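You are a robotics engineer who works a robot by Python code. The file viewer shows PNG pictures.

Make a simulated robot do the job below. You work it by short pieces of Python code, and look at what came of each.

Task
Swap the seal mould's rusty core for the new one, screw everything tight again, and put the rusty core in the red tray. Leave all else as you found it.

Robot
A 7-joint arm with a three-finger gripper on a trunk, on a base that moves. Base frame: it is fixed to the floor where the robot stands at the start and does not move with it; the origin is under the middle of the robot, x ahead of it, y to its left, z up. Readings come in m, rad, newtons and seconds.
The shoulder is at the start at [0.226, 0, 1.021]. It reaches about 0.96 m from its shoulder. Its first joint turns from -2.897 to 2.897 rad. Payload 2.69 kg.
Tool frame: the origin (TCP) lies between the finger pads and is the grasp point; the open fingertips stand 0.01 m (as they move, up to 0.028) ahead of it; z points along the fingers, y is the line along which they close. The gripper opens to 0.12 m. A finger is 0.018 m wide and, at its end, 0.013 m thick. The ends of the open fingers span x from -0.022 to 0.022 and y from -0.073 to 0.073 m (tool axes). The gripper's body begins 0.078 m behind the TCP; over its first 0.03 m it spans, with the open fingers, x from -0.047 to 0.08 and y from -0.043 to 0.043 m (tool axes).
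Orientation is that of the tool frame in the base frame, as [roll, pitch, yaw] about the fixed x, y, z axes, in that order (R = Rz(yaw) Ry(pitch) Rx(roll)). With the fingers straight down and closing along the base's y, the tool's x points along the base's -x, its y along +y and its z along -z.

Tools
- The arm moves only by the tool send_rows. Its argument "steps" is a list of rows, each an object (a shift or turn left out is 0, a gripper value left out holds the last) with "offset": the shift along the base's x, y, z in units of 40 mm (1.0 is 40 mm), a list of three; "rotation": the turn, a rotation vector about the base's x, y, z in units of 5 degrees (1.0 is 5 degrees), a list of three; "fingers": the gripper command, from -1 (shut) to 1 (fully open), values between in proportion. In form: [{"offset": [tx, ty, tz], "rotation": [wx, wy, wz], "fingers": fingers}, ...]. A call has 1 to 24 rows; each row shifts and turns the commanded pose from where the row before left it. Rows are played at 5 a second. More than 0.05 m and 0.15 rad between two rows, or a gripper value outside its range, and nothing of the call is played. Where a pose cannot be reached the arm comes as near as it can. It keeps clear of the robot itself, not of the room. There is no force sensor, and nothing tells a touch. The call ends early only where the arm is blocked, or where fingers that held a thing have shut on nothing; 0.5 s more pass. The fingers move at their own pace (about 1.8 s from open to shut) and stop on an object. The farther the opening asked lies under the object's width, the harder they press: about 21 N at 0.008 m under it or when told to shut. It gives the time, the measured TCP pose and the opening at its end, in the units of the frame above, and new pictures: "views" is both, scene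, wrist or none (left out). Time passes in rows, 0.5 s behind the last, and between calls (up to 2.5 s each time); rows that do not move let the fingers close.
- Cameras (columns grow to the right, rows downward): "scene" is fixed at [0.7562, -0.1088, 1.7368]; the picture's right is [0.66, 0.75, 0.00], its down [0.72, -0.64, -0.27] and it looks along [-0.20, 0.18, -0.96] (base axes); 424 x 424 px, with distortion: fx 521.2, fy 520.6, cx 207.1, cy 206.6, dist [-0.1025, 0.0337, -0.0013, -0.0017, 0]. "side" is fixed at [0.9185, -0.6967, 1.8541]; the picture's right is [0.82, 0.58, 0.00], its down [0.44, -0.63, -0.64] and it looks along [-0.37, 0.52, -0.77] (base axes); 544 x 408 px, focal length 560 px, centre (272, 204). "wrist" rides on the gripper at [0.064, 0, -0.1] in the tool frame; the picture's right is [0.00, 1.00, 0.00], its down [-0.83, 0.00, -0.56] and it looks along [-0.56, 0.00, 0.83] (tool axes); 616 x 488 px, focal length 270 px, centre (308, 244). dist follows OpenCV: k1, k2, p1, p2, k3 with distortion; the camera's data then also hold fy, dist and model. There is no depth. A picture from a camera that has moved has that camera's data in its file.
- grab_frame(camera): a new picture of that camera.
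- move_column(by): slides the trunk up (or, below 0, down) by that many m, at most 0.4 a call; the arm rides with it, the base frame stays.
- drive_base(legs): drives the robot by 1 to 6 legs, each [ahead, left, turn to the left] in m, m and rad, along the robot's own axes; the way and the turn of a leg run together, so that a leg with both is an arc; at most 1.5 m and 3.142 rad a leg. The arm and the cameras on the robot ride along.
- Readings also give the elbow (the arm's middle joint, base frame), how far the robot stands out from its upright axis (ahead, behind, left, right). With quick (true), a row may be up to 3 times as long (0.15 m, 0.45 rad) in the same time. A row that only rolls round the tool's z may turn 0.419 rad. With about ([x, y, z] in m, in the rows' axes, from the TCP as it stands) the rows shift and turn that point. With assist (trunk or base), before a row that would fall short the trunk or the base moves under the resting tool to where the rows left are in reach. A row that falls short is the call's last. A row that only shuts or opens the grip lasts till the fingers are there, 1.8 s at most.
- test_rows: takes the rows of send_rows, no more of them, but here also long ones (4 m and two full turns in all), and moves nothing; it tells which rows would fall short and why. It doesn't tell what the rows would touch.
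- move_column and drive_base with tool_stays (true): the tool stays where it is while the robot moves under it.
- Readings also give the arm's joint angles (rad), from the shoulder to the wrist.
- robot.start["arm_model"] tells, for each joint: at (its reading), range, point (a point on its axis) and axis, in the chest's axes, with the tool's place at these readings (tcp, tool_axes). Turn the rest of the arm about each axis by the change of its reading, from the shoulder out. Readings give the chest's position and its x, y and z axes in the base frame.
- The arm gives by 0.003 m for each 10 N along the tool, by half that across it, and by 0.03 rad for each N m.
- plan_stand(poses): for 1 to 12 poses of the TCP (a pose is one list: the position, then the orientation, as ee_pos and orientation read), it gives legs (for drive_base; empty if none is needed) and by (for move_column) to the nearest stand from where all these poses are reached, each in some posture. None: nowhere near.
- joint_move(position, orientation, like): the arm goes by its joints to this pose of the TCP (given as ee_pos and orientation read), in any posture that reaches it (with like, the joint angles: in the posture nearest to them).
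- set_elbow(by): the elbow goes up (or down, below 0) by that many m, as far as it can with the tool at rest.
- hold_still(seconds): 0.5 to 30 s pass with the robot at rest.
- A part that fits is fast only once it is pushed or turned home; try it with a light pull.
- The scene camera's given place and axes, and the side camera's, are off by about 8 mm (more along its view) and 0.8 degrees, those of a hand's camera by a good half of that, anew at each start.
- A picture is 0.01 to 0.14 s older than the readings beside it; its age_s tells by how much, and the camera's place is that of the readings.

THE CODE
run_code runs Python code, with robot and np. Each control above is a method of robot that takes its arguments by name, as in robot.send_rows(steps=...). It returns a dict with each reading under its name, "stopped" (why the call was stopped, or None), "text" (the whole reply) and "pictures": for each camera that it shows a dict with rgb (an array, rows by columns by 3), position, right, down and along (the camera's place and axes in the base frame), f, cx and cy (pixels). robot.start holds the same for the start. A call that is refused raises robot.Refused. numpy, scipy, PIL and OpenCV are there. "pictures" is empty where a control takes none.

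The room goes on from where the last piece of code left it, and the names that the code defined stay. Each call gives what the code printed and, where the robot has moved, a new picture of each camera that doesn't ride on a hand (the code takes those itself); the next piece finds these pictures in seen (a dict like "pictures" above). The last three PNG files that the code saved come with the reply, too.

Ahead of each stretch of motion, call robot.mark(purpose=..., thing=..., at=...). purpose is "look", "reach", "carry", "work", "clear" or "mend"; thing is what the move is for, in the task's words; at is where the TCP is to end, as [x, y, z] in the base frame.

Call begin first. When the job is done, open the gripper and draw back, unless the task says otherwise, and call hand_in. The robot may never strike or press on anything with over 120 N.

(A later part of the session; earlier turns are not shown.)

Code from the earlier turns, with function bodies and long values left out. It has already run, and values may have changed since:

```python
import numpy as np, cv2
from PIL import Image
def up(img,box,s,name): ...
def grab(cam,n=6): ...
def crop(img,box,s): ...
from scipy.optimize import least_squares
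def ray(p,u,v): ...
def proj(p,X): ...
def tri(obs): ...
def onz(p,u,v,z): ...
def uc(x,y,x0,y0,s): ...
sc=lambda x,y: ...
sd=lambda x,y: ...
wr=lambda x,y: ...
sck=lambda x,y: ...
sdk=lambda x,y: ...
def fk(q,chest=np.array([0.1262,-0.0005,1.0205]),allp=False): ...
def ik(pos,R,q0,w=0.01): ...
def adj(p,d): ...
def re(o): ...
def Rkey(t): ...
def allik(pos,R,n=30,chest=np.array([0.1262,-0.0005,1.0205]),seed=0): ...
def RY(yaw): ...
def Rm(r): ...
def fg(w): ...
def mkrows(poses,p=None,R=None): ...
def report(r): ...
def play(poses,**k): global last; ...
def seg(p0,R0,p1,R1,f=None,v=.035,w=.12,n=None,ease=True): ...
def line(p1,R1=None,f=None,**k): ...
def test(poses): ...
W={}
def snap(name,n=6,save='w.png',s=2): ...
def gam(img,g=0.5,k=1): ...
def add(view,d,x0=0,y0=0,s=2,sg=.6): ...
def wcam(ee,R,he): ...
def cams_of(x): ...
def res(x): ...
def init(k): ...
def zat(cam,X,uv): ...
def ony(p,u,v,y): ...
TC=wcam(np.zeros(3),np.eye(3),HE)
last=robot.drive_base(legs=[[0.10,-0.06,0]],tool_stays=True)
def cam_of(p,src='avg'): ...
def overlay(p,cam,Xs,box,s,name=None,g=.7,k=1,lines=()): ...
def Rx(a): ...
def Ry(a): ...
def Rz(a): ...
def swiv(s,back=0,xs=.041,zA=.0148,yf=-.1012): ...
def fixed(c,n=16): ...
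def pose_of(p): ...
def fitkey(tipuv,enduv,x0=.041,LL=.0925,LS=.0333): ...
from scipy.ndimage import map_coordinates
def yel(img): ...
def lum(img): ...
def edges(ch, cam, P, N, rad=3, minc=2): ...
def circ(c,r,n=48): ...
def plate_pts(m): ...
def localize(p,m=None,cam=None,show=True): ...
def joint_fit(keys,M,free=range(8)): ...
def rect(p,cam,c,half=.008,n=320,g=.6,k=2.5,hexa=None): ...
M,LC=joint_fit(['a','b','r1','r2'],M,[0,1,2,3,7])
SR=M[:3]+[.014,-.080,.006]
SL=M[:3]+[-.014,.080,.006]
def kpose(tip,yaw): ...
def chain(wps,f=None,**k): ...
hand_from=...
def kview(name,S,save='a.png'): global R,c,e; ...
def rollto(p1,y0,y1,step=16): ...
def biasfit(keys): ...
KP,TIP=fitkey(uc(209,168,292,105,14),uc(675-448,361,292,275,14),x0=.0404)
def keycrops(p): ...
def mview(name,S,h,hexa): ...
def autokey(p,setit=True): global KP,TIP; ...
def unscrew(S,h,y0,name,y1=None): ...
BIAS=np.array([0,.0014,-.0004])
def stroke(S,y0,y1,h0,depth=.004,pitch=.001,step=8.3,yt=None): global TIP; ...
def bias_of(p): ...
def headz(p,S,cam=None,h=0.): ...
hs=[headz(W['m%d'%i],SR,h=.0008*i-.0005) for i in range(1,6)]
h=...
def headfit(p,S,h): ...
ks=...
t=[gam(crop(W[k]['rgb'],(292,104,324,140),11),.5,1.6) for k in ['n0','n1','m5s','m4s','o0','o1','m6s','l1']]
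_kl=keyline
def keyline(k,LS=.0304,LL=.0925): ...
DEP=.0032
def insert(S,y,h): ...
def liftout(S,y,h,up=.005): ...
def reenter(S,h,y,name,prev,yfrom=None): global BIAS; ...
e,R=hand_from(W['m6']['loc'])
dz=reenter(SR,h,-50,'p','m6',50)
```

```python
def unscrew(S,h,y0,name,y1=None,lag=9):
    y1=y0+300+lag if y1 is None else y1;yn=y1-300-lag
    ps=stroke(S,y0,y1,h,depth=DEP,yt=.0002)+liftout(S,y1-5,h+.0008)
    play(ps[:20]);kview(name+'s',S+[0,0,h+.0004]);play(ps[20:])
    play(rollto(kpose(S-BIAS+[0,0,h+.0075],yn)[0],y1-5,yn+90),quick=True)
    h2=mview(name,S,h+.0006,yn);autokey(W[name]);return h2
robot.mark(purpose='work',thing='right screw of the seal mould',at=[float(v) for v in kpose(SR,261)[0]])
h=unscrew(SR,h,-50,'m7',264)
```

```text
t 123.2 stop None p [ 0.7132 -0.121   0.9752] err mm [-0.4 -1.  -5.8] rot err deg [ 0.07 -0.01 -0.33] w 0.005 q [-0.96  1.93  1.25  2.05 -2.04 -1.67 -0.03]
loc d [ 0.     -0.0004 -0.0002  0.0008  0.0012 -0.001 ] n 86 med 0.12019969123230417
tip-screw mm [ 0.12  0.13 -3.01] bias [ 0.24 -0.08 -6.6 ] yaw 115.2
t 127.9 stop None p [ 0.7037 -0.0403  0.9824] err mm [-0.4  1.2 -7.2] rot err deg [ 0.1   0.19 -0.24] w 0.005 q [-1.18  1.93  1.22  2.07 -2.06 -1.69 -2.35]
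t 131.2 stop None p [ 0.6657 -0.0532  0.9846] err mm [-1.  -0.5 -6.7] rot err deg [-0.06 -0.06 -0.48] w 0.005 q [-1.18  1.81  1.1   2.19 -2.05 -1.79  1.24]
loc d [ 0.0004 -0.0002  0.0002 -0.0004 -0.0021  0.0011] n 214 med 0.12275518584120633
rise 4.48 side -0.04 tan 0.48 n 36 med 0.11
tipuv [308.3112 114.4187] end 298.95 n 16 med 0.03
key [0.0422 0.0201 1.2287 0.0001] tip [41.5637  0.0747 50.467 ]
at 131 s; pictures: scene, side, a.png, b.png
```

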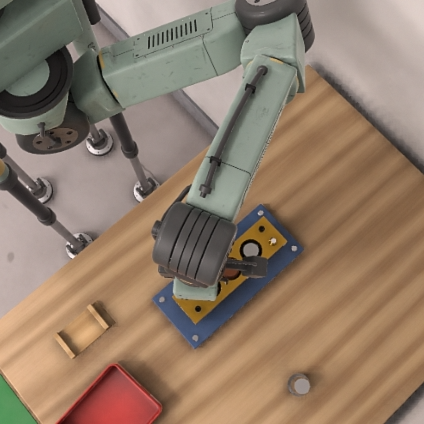

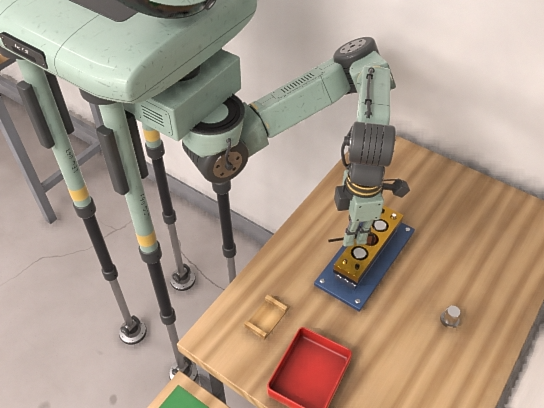

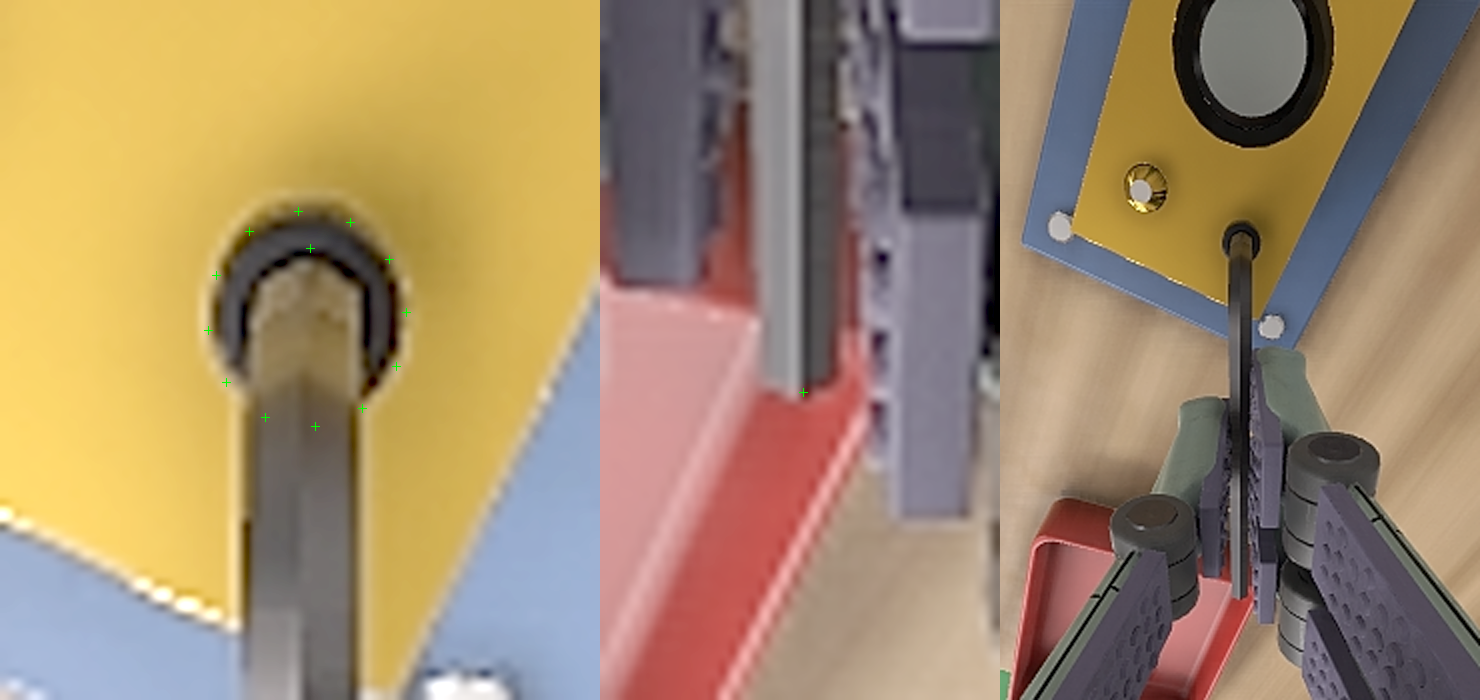

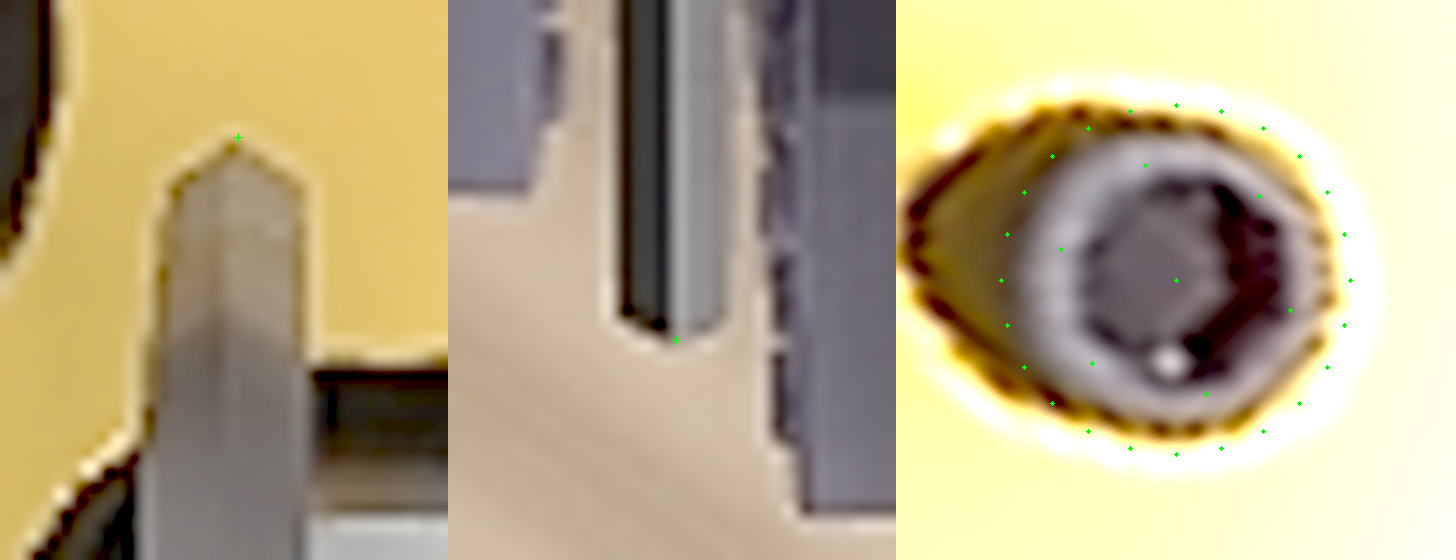

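```python
_ak=autokey
def autokey(p):
    KP[2]=.5;KP[0]=TIP[0]+.0003;_ak(p)
autokey(W['m7'])
prev='m7'
for i in (8,9):
    dz=reenter(SR,h,-43,'q%d'%i,prev,45 if i==8 else 47)
    if dz>.0015:break
    h2=unscrew(SR,h,-43,'m%d'%i,lag=6);prev='m%d'%i;dh=h2-h;h=h2
    if dh<.0005:break
```

```text
tipuv [308.2992 114.413 ] end 298.95 n 16 med 0.01
key [0.0421 0.0197 0.8534 0.0001] tip [41.6132  0.0695 50.1344]
prev bias [-0.0655 -0.6391 -7.9378]
t 133.1 stop None p [ 0.665  -0.0546  0.9811] err mm [-0.8 -1.2 -6.6] rot err deg [-0.13 -0.19 -0.37] w 0.005 q [-1.15  1.76  1.08  2.2  -2.02 -1.83  2.74]
loc d [ 0.0002 -0.0006 -0.0005 -0.0013 -0.0001  0.0018] n 255 med 0.12418179352824195
tip-screw mm [-0.22 -0.17  2.48] bias [-0.28 -0.81 -7.46] yaw -43.3
t 134.2 stop None p [ 0.6668 -0.0533  0.9747] err mm [ 0.8 -0.  -7.5] rot err deg [-0.06 -0.02 -0.14] w 0.005 q [-1.15  1.75  1.09  2.2  -2.01 -1.83  2.74]
loc d [ 0.0004  0.0001 -0.0003 -0.0011  0.0009  0.0014] n 255 med 0.12491239523957026
tip-screw mm [ 0.06  0.24 -3.17] bias [-0.22 -0.57 -7.59] yaw -43.1
dz 0.029984399392131607
t 138.7 stop None p [ 0.718  -0.1171  0.9739] err mm [-0.5 -0.2 -8.8] rot err deg [ 0.23 -0.37 -0.42] w 0.005 q [-0.97  1.94  1.26  2.04 -2.03 -1.66 -0.14]
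loc d [-0.0002  0.0003 -0.0007  0.0001  0.0003 -0.0006] n 90 med 0.12113782296157925
tip-screw mm [ 0.63  1.01 -3.83] bias [ 0.35  0.2  -8.31] yaw 122.2
t 143.1 stop None p [ 0.7052 -0.0413  0.9831] err mm [-0.1 -0.3 -8.1] rot err deg [ 0.06  0.02 -0.16] w 0.005 q [-1.18  1.92  1.21  2.07 -2.05 -1.7  -2.34]
t 146.4 stop None p [ 0.6664 -0.0541  0.9843] err mm [ 0.3 -0.9 -8.6] rot err deg [-0.18 -0.19 -0.42] w 0.005 q [-1.19  1.84  1.11  2.19 -2.06 -1.76  1.22]
loc d [-0.0002  0.0006 -0.     -0.0013 -0.0008  0.0002] n 208 med 0.11857184497810942
rise 3.99 side -0.18 tan 0.48 n 36 med 0.11
tipuv [307.5433 114.3789] end 299.25 n 16 med 0.06
key [ 0.0422  0.0199  1.1574 -0.0003] tip [41.6009 -0.3138 50.297 ]
at 146 s; pictures: scene, side, c.png, a.png, b.png
```

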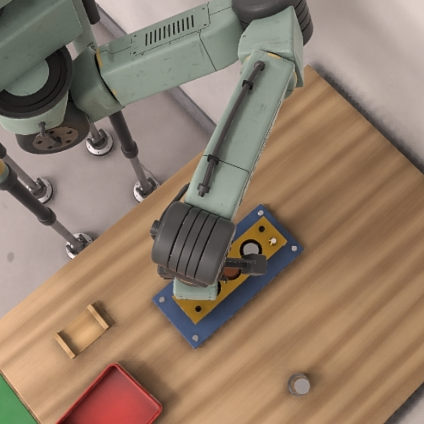

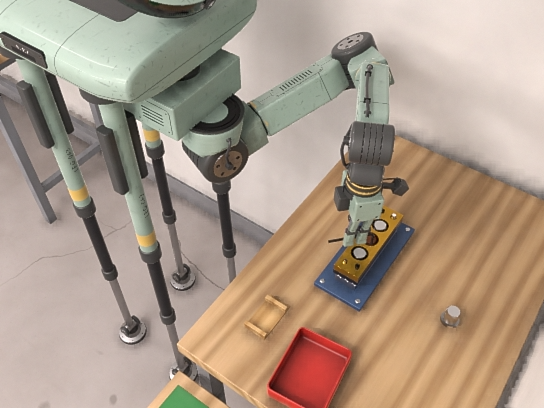

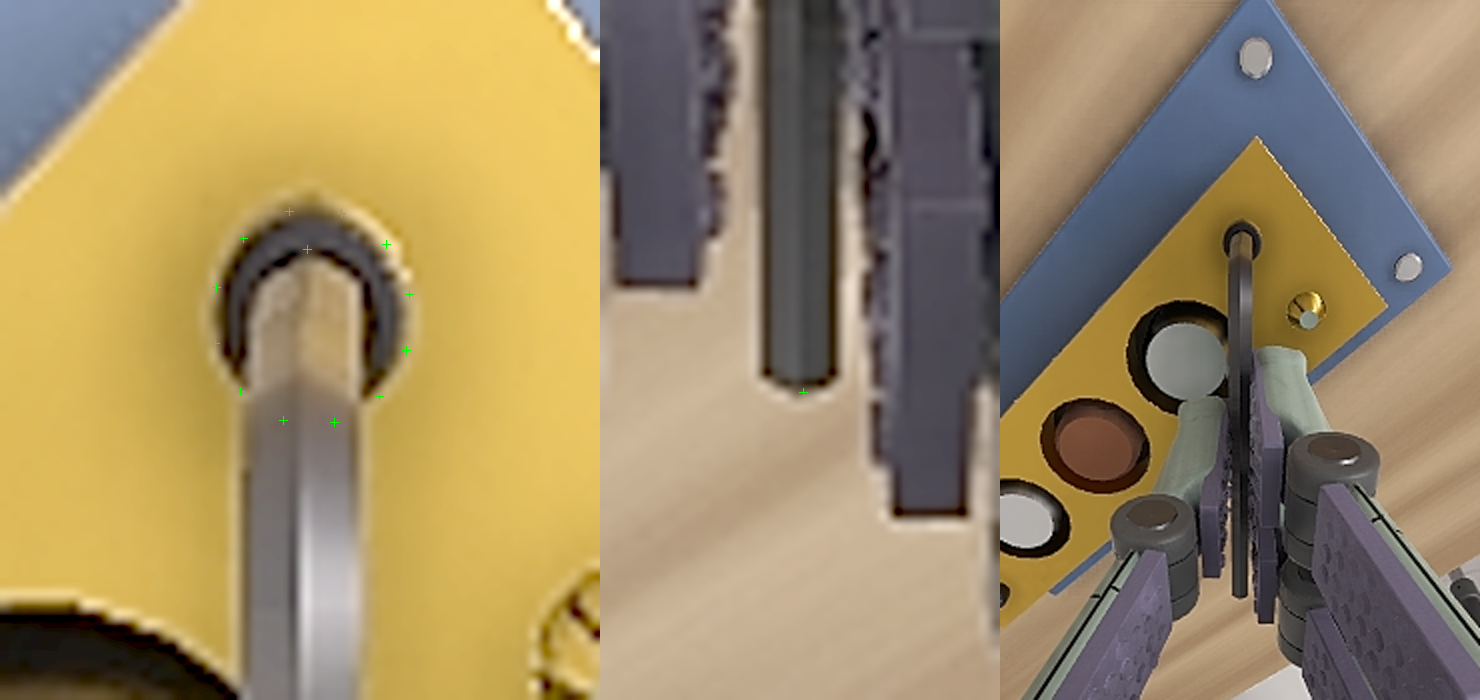

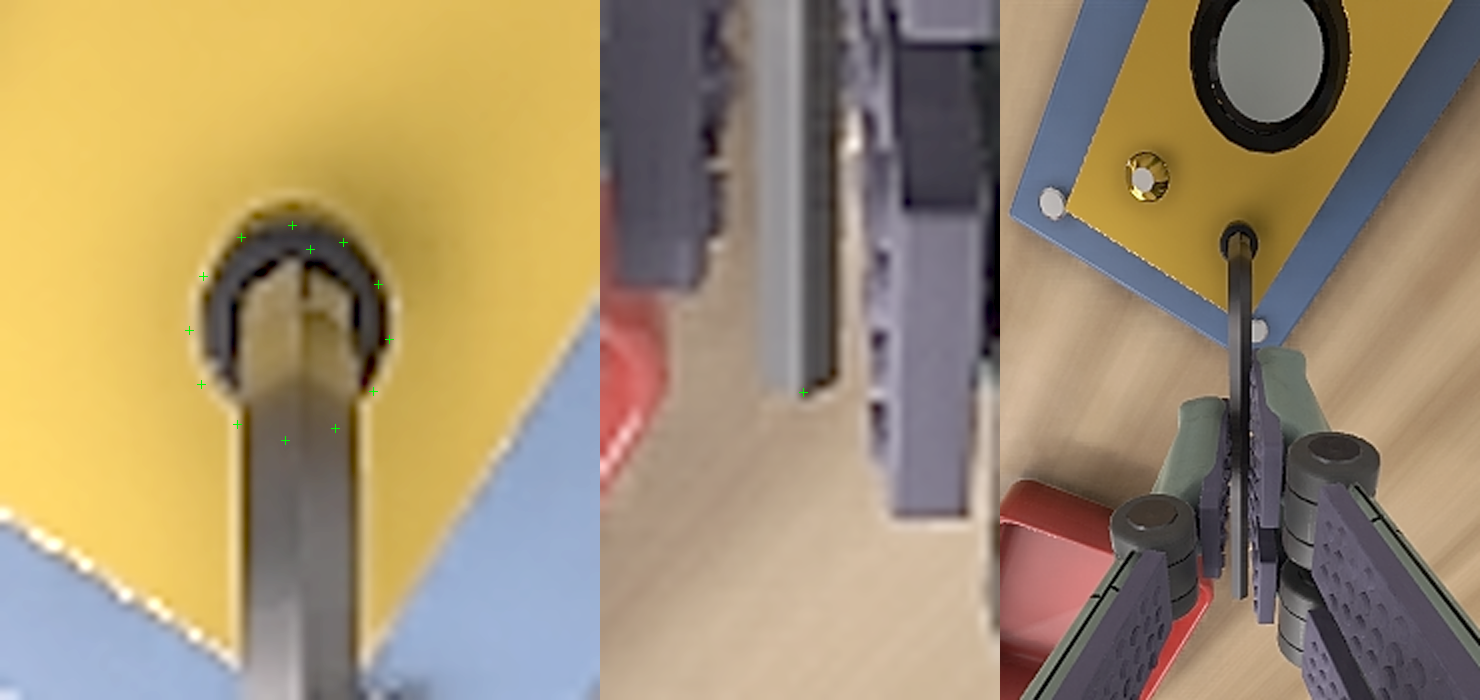

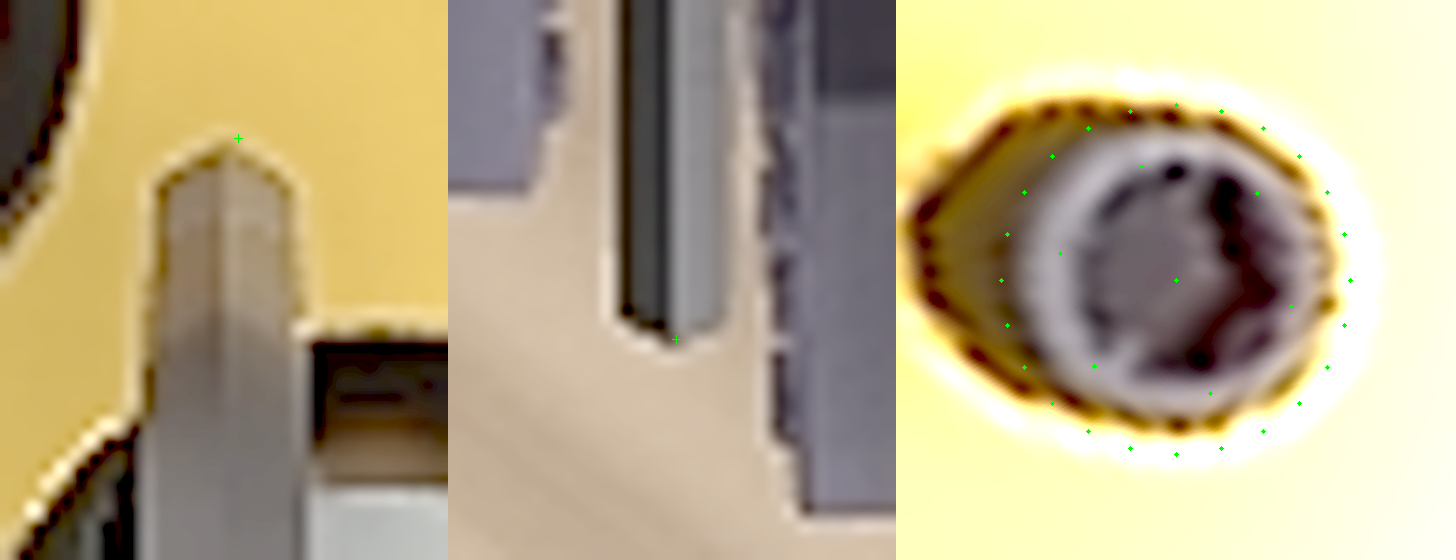

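```python
BIAS=bias_of(W['m8'])
g=kpose(SL-BIAS+[0,0,.009],-10)
robot.mark(purpose='carry',thing='hex key',at=[float(v) for v in kpose(SL,-10)[0]])
play(line(g[0],RY(35),v=.03));print(last['elbow'])
h=mview('L0',SL,0,0);autokey(W['L0'])
```

```text
t 148.3 stop None p [0.6258 0.0854 0.9824] err mm [-1.1 -0.3 -8.8] rot err deg [ 0.06 -0.03 -0.05] w 0.005 q [-1.62  1.81  1.1   2.21 -2.06 -1.78  1.83]
[0.3406, 0.2887, 1.1264]
loc d [ 0.0003  0.     -0.0001  0.0007 -0.0001  0.0001] n 268 med 0.21087065594366466
rise -0.26 side -0.04 tan 0.30 n 36 med 0.11
tipuv [307.4731 114.2464] end 299.25 n 12 med 0.11
key [ 0.0423  0.0199  1.1608 -0.0003] tip [41.6635 -0.3492 50.2768]
at 148 s; pictures: scene, side, b.png
```

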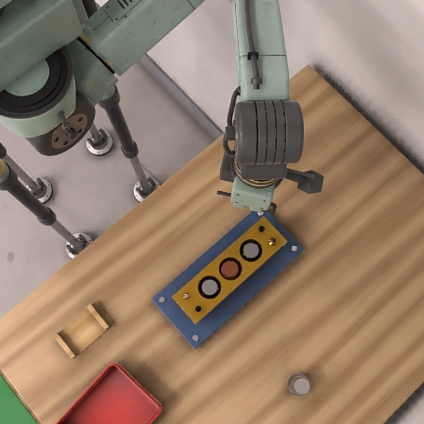

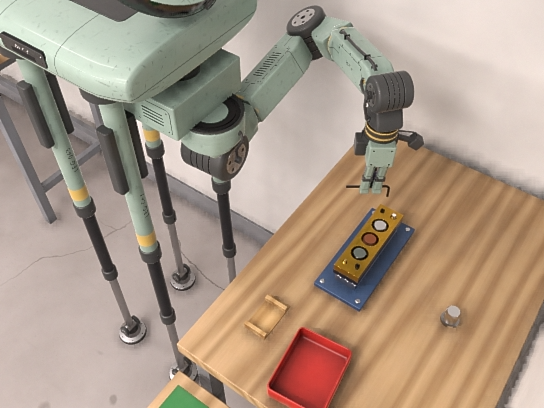

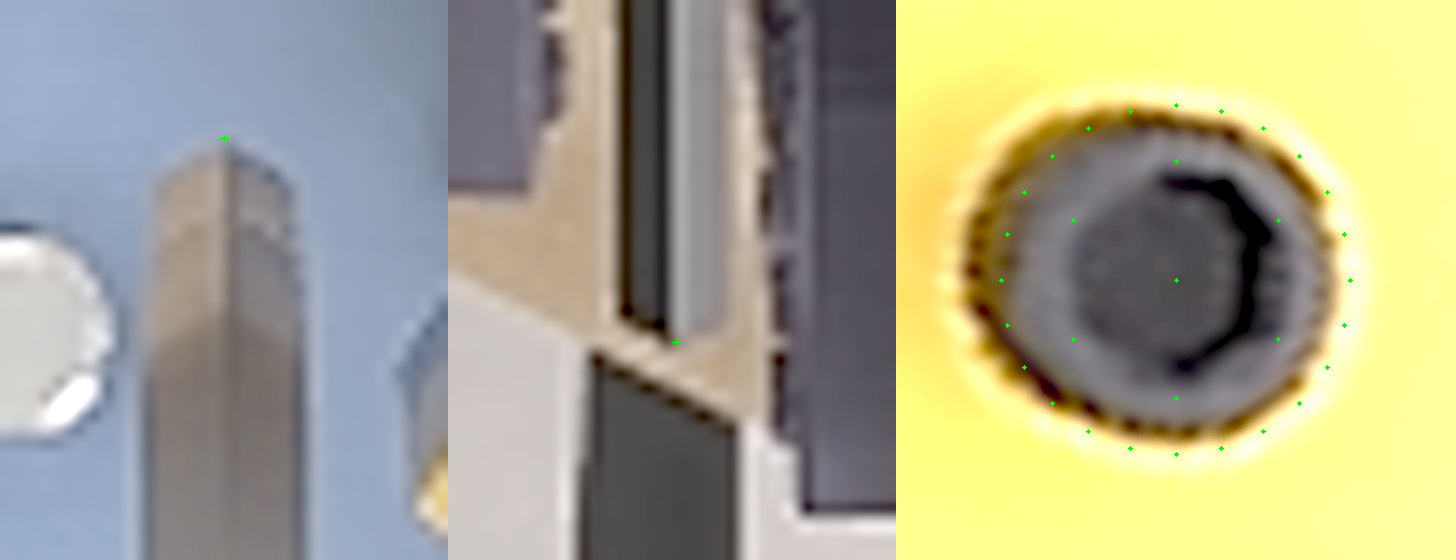

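```python
robot.mark(purpose='work',thing='left screw of the seal mould',at=[float(v) for v in kpose(SL,289)[0]])
h=-.0003
dz=reenter(SL,h,-3,'La','L0',35)
```

```text
prev bias [-0.3493 -0.3555 -9.1306]
t 149.7 stop None p [0.6264 0.0797 0.9749] err mm [-0.5  0.  -9.4] rot err deg [ 0.03 -0.12 -0.27] w 0.005 q [-1.6   1.8   1.1   2.22 -2.05 -1.78  2.47]
loc d [-0.0006 -0.0004 -0.0007 -0.0005  0.003   0.0034] n 247 med 0.1285378428234221
tip-screw mm [ 0.6  -0.01  2.02] bias [ 0.25 -0.37 -9.11] yaw -3.2
t 151.0 stop None p [0.627  0.0796 0.9696] err mm [ 0.7 -0.1 -9.5] rot err deg [ 0.09  0.05 -0.15] w 0.005 q [-1.61  1.8   1.12  2.24 -2.04 -1.77  2.47]
loc d [-0.0002  0.0008 -0.0004 -0.0006  0.0009  0.0007] n 236 med 0.1286485122783427
tip-screw mm [-0.05 -0.11 -3.22] bias [ 0.2  -0.48 -9.14] yaw -3.1
dz -0.023686124928199923
at 151 s; pictures: scene, side, c.png
```

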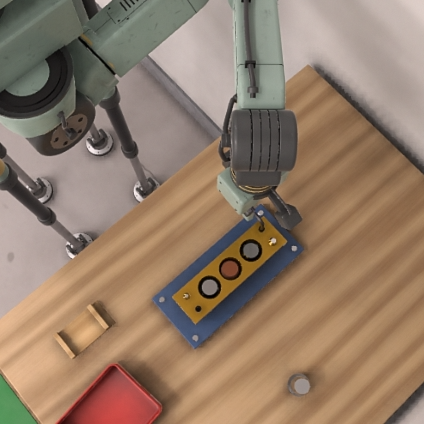

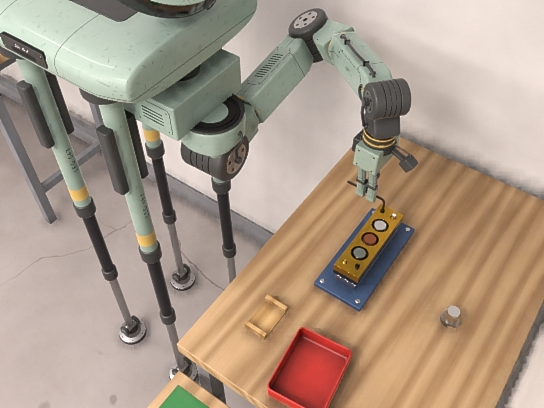

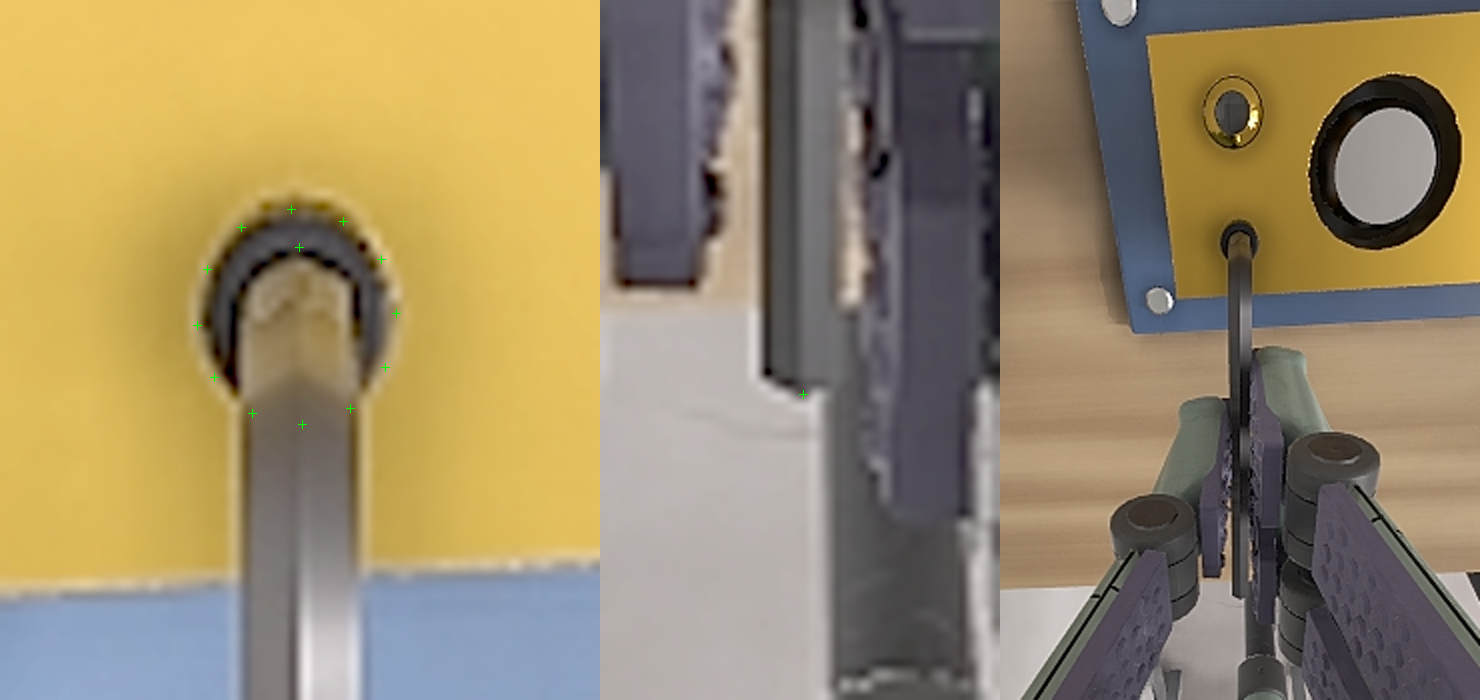

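```python
def unscrew(S,h,y0,name,y1=None,lag=6,slow=False):
    y1=y0+300+lag if y1 is None else y1;yn=y1-300-lag
    ps=[]
    if slow:ps=[kpose(S-BIAS+[0,0,h-DEP],y0+a) for a in(3,7,11,16,22,29)];y0+=29
    ps+=stroke(S,y0,y1,h,depth=DEP,yt=.0002)+liftout(S,y1-4,h+.0008)
    play(ps[:20]);kview(name+'s',S+[0,0,h+.0004]);play(ps[20:]);print('elbow',last['elbow'])
    play(rollto(kpose(S-BIAS+[0,0,max(h+.0075,.011)],yn)[0],y1-4,yn+80),quick=True)
    h2=mview(name,S,h+.0006,yn);autokey(W[name]);return h2
if test([kpose(SL-BIAS,y) for y in np.linspace(0,291,20)]):
    h=unscrew(SL,h,-3,'L1',291,slow=True)
```

```text
every row is in reach
t 155.5 stop None p [0.7013 0.0521 0.9706] err mm [ 0.7  0.  -8.8] rot err deg [ 0.32 -0.11 -0.25] w 0.005 q [-1.4   1.91  1.25  2.06 -2.02 -1.68 -0.06]
loc d [-0.0007  0.0002 -0.001   0.0001  0.0001  0.0014] n 258 med 0.13143781938242002
tip-screw mm [ 0.12  0.18 -2.97] bias [ 0.33 -0.25 -8.81] yaw 141.7
t 160.1 stop None p [0.656  0.1166 0.9787] err mm [ 0.1 -1.2 -9.4] rot err deg [-0.05 -0.05 -0.45] w 0.005 q [-1.64  1.92  1.21  2.09 -2.05 -1.69 -2.41]
elbow [0.3357, 0.2787, 1.1586]
t 163.5 stop None p [0.6287 0.0886 0.9841] err mm [ 1.  -0.2 -9.5] rot err deg [-0.04 -0.21 -0.31] w 0.005 q [-1.63  1.83  1.1   2.2  -2.07 -1.78  1.32]
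loc d [-0.0004  0.0003 -0.0005 -0.0016  0.0015 -0.0005] n 242 med 0.12912954533373108
rise 0.57 side 0.04 tan 0.44 n 36 med 0.01
tipuv [308.0145 115.4782] end 299.75 n 9 med 0.10
key [ 0.0419  0.0202  1.5131 -0.0001] tip [41.0475 -0.0761 50.6344]
at 163 s; pictures: scene, side, a.png, b.png
```

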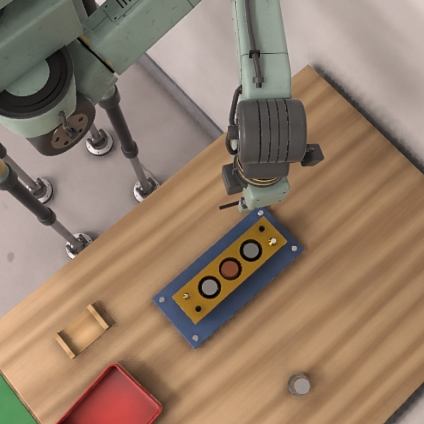

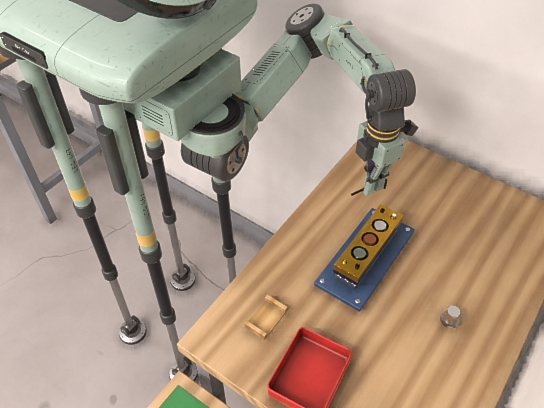

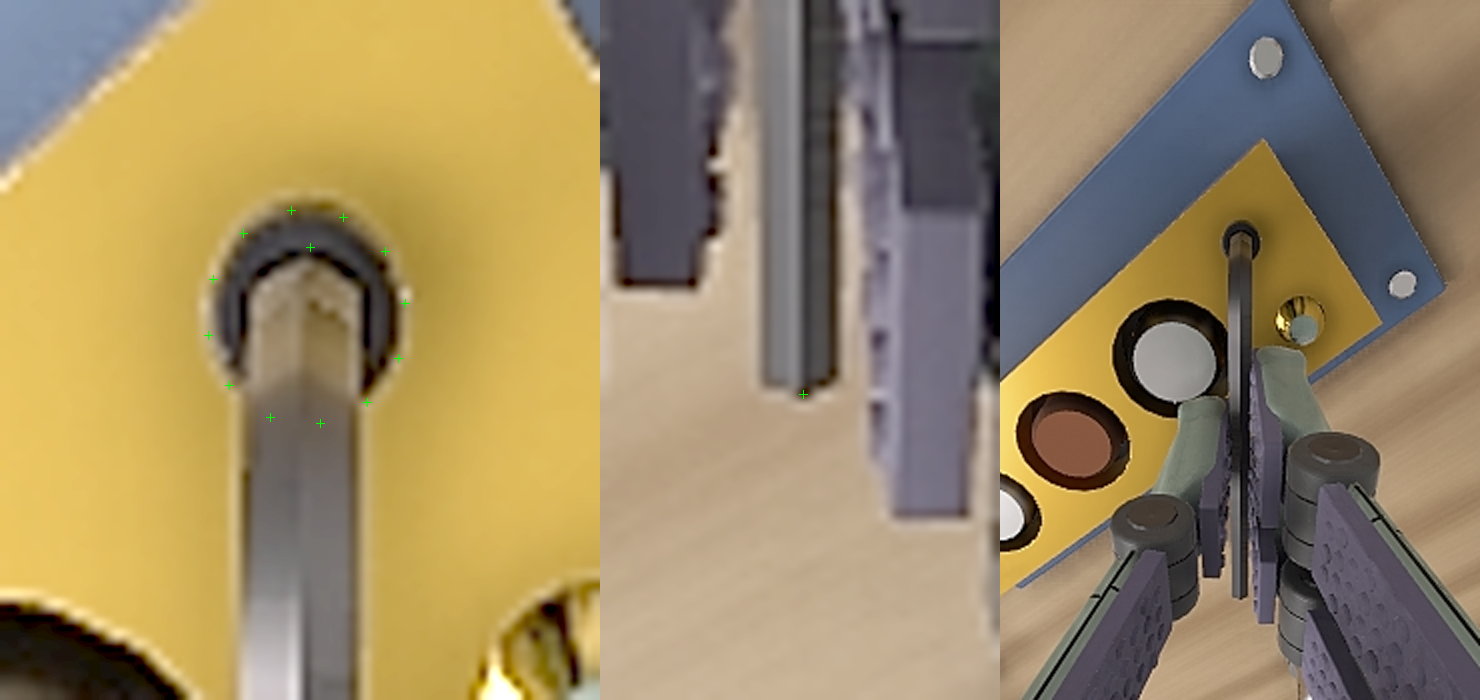

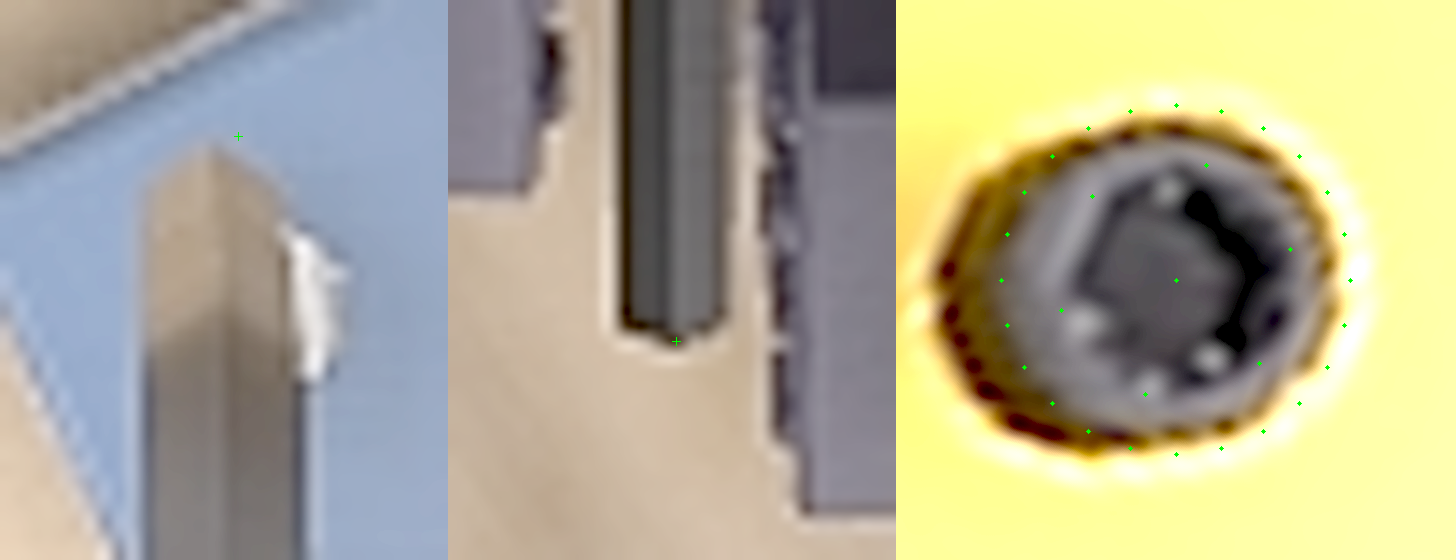

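```python
def autokey(p):
    global KP,TIP
    P=[];N=[]
    for s in(-1,1):
        a=np.array([.00285,0,0]);b=np.array([.00142,s*.00247,0])
        for t in np.linspace(.2,.85,8):P.append(a+(b-a)*t);N.append([np.cos(np.pi/6),s*.5,0])
    P=np.array(P);N=np.array(N);im=p['rgb'].astype(float);u,v=proj(TC,TIP+[.00285,0,0])[0].round().astype(int)
    d=im[v+4:v+7,u-2:u+2].mean((0,1))-np.median(im[v-3:v-1,u-4:u+5],(0,1));con=np.linalg.norm(d);ch=im@d/con;x=np.zeros(2)
    for rad in(3,2):
        E,n,ok=edges(ch,TC,P+TIP+np.r_[x,0],N,rad,3)
        r=least_squares(lambda x:np.r_[((proj(TC,P[ok]+TIP+np.r_[x,0])-E[ok])*n[ok]).sum(1)/.3,x/.003],x,loss='cauchy',x_scale=.001);x=r.x
    tuv=proj(TC,TIP+np.r_[x,0]+[.00285,0,0])[0]
    v=np.arange(290,310,.1);l=np.mean([map_coordinates(lum(p['rgb']),[v,0*v+u],order=3) for u in(306,307,308)],0);g=l[10:]-l[:-10];ev=v[5:-5][g.argmax()]+.35
    def f(k):
        L,e1,e2=keyline(k);t=L[-1]+.00285*e1+[0,k[3],0];en=L[0]-.00285*e2
        return np.r_[(proj(TC,t)[0]-tuv)/.1,(proj(TC,en)[0,1]-ev)/.6,(k[1]-k[0]*np.radians(k[2])-ZK)/.0003,(k[2]-.5)/1.]
    KP=least_squares(f,KP,x_scale=[.001,.001,1,.001]).x;TIP=keyline(KP)[0][-1]+[0,KP[3],0]
    print('tipuv',tuv.round(1),'end',round(ev,2),'n',ok.sum(),'con %.0f'%con,'tip',(TIP*1e3).round(2))
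ZK=.0192
autokey(W['m8']);autokey(W['L1'])
yfrom=65;prev='L1'
for i in (2,3):
    dz=reenter(SL,h,-19,'Lq%d'%i,prev,yfrom)
    if dz>.0015:break
    h2=unscrew(SL,h,-19,'L%d'%i,lag=10);prev='L%d'%i;dh=h2-h;h=h2;yfrom=61
    if dh<.0005:break
```

```text
tipuv [307.5 114.4] end 299.25 n 16 con 86 tip [41.61 -0.31 50.24]
tipuv [306.6 114.7] end 299.75 n 16 con 61 tip [41.47 -0.77 50.35]
prev bias [ 0.5267 -1.465  -9.4796]
t 165.5 stop None p [0.6291 0.0914 0.9756] err mm [  1.   -0.3 -10. ] rot err deg [-0.19  0.07 -0.54] w 0.005 q [-1.61  1.78  1.1   2.2  -2.03 -1.81  2.78]
loc d [ 0.0006  0.0003  0.     -0.0008 -0.0002  0.001 ] n 175 med 0.12647826276570864
tip-screw mm [-0.22 -0.04  2.07] bias [ 0.31 -1.5  -9.41] yaw -19.4
t 166.7 stop None p [0.6279 0.0908 0.971 ] err mm [-0.5 -1.  -9.3] rot err deg [-0.19  0.07 -0.42] w 0.005 q [-1.61  1.77  1.11  2.21 -2.02 -1.8   2.78]
loc d [ 0.0004  0.0001 -0.0007  0.0002 -0.0008  0.0008] n 171 med 0.1289212668863684
tip-screw mm [-0.11  0.09 -3.07] bias [ 0.19 -1.41 -9.3 ] yaw -19.3
dz 0.13276060698600745
t 171.0 stop None p [0.7022 0.0544 0.9725] err mm [ 0.9 -0.2 -8.3] rot err deg [-0.22 -0.05 -0.12] w 0.005 q [-1.42  1.95  1.27  2.05 -2.05 -1.64 -0.08]
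loc d [-0.0008 -0.0003 -0.0001 -0.0002  0.0018 -0.0013] n 263 med 0.12884978487577056
tip-screw mm [ 0.13  0.31 -3.19] bias [ 0.44 -1.19 -9.47] yaw 144.2
t 175.5 stop None p [0.6553 0.1181 0.9794] err mm [-0.6 -0.6 -9.9] rot err deg [ 0.2   0.34 -0.22] w 0.005 q [-1.65  1.95  1.23  2.09 -2.07 -1.67 -2.4 ]
elbow [0.3313, 0.2724, 1.1641]
t 179.2 stop None p [0.6291 0.0911 0.9832] err mm [  0.4  -1.6 -10.8] rot err deg [-0.23 -0.17 -0.5 ] w 0.005 q [-1.64  1.85  1.11  2.19 -2.07 -1.75  1.42]
loc d [-0.0005  0.0003 -0.0001  0.0007 -0.0003  0.0029] n 268 med 0.23234965805628371
rise 1.44 side 0.00 tan 0.45 n 36 med 0.00
tipuv [308.3 114.9] end 299.85 n 16 con 38 tip [41.34  0.06 50.33]
prev bias [  0.934   -1.381  -10.6066]
t 180.9 stop None p [0.6298 0.0929 0.9778] err mm [ 1.7  0.5 -9.8] rot err deg [-0.21  0.01 -0.31] w 0.005 q [-1.6   1.76  1.09  2.2  -2.02 -1.83  2.77]
loc d [ 0.0007  0.0002 -0.0001 -0.0004  0.0038  0.0002] n 175 med 0.1256853877237075
tip-screw mm [-0.62  0.24  2.44] bias [  0.31  -1.14 -10.17] yaw -19.1
t 182.0 stop None p [0.6288 0.0908 0.9723] err mm [ 0.  -1.4 -9.8] rot err deg [-0.2  -0.11 -0.31] w 0.005 q [-1.6   1.75  1.1   2.21 -2.01 -1.82  2.77]
loc d [ 0.0001  0.0005 -0.     -0.0003  0.0009 -0.0011] n 171 med 0.12342713287989689
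tip-screw mm [-0.27 -0.3  -2.8 ] bias [ 0.04 -1.45 -9.92] yaw -19.1
dz 0.3966881379711875
t 186.5 stop None p [0.7004 0.0533 0.9717] err mm [ -0.8  -1.  -10.8] rot err deg [ 0.03 -0.31 -0.4 ] w 0.005 q [-1.42  1.93  1.26  2.05 -2.03 -1.66 -0.09]
loc d [-0.0001  0.0004 -0.0002 -0.0003  0.001   0.0006] n 264 med 0.13201285313575709
tip-screw mm [ 0.33  0.18 -3.82] bias [  0.64  -0.96 -10.99] yaw 144.0
t 190.9 stop None p [0.6562 0.1175 0.9797] err mm [  0.3  -0.7 -11.4] rot err deg [-0.33  0.3  -0.45] w 0.005 q [-1.64  1.93  1.22  2.09 -2.07 -1.68 -2.4 ]
elbow [0.3344, 0.2769, 1.1598]
t 194.5 stop None p [0.6296 0.0917 0.984 ] err mm [  0.8  -0.6 -10.8] rot err deg [-0.04 -0.08 -0.38] w 0.005 q [-1.63  1.83  1.1   2.19 -2.06 -1.78  1.41]
loc d [-0.0009  0.001  -0.0002  0.0018  0.0007  0.0014] n 267 med 0.2336139389536387
rise 2.26 side 0.03 tan 0.45 n 36 med 0.06
tipuv [307.2 115.5] end 299.95 n 16 con 38 tip [41.11 -0.47 50.26]
at 195 s; pictures: scene, side, c.png, a.png, b.png
```

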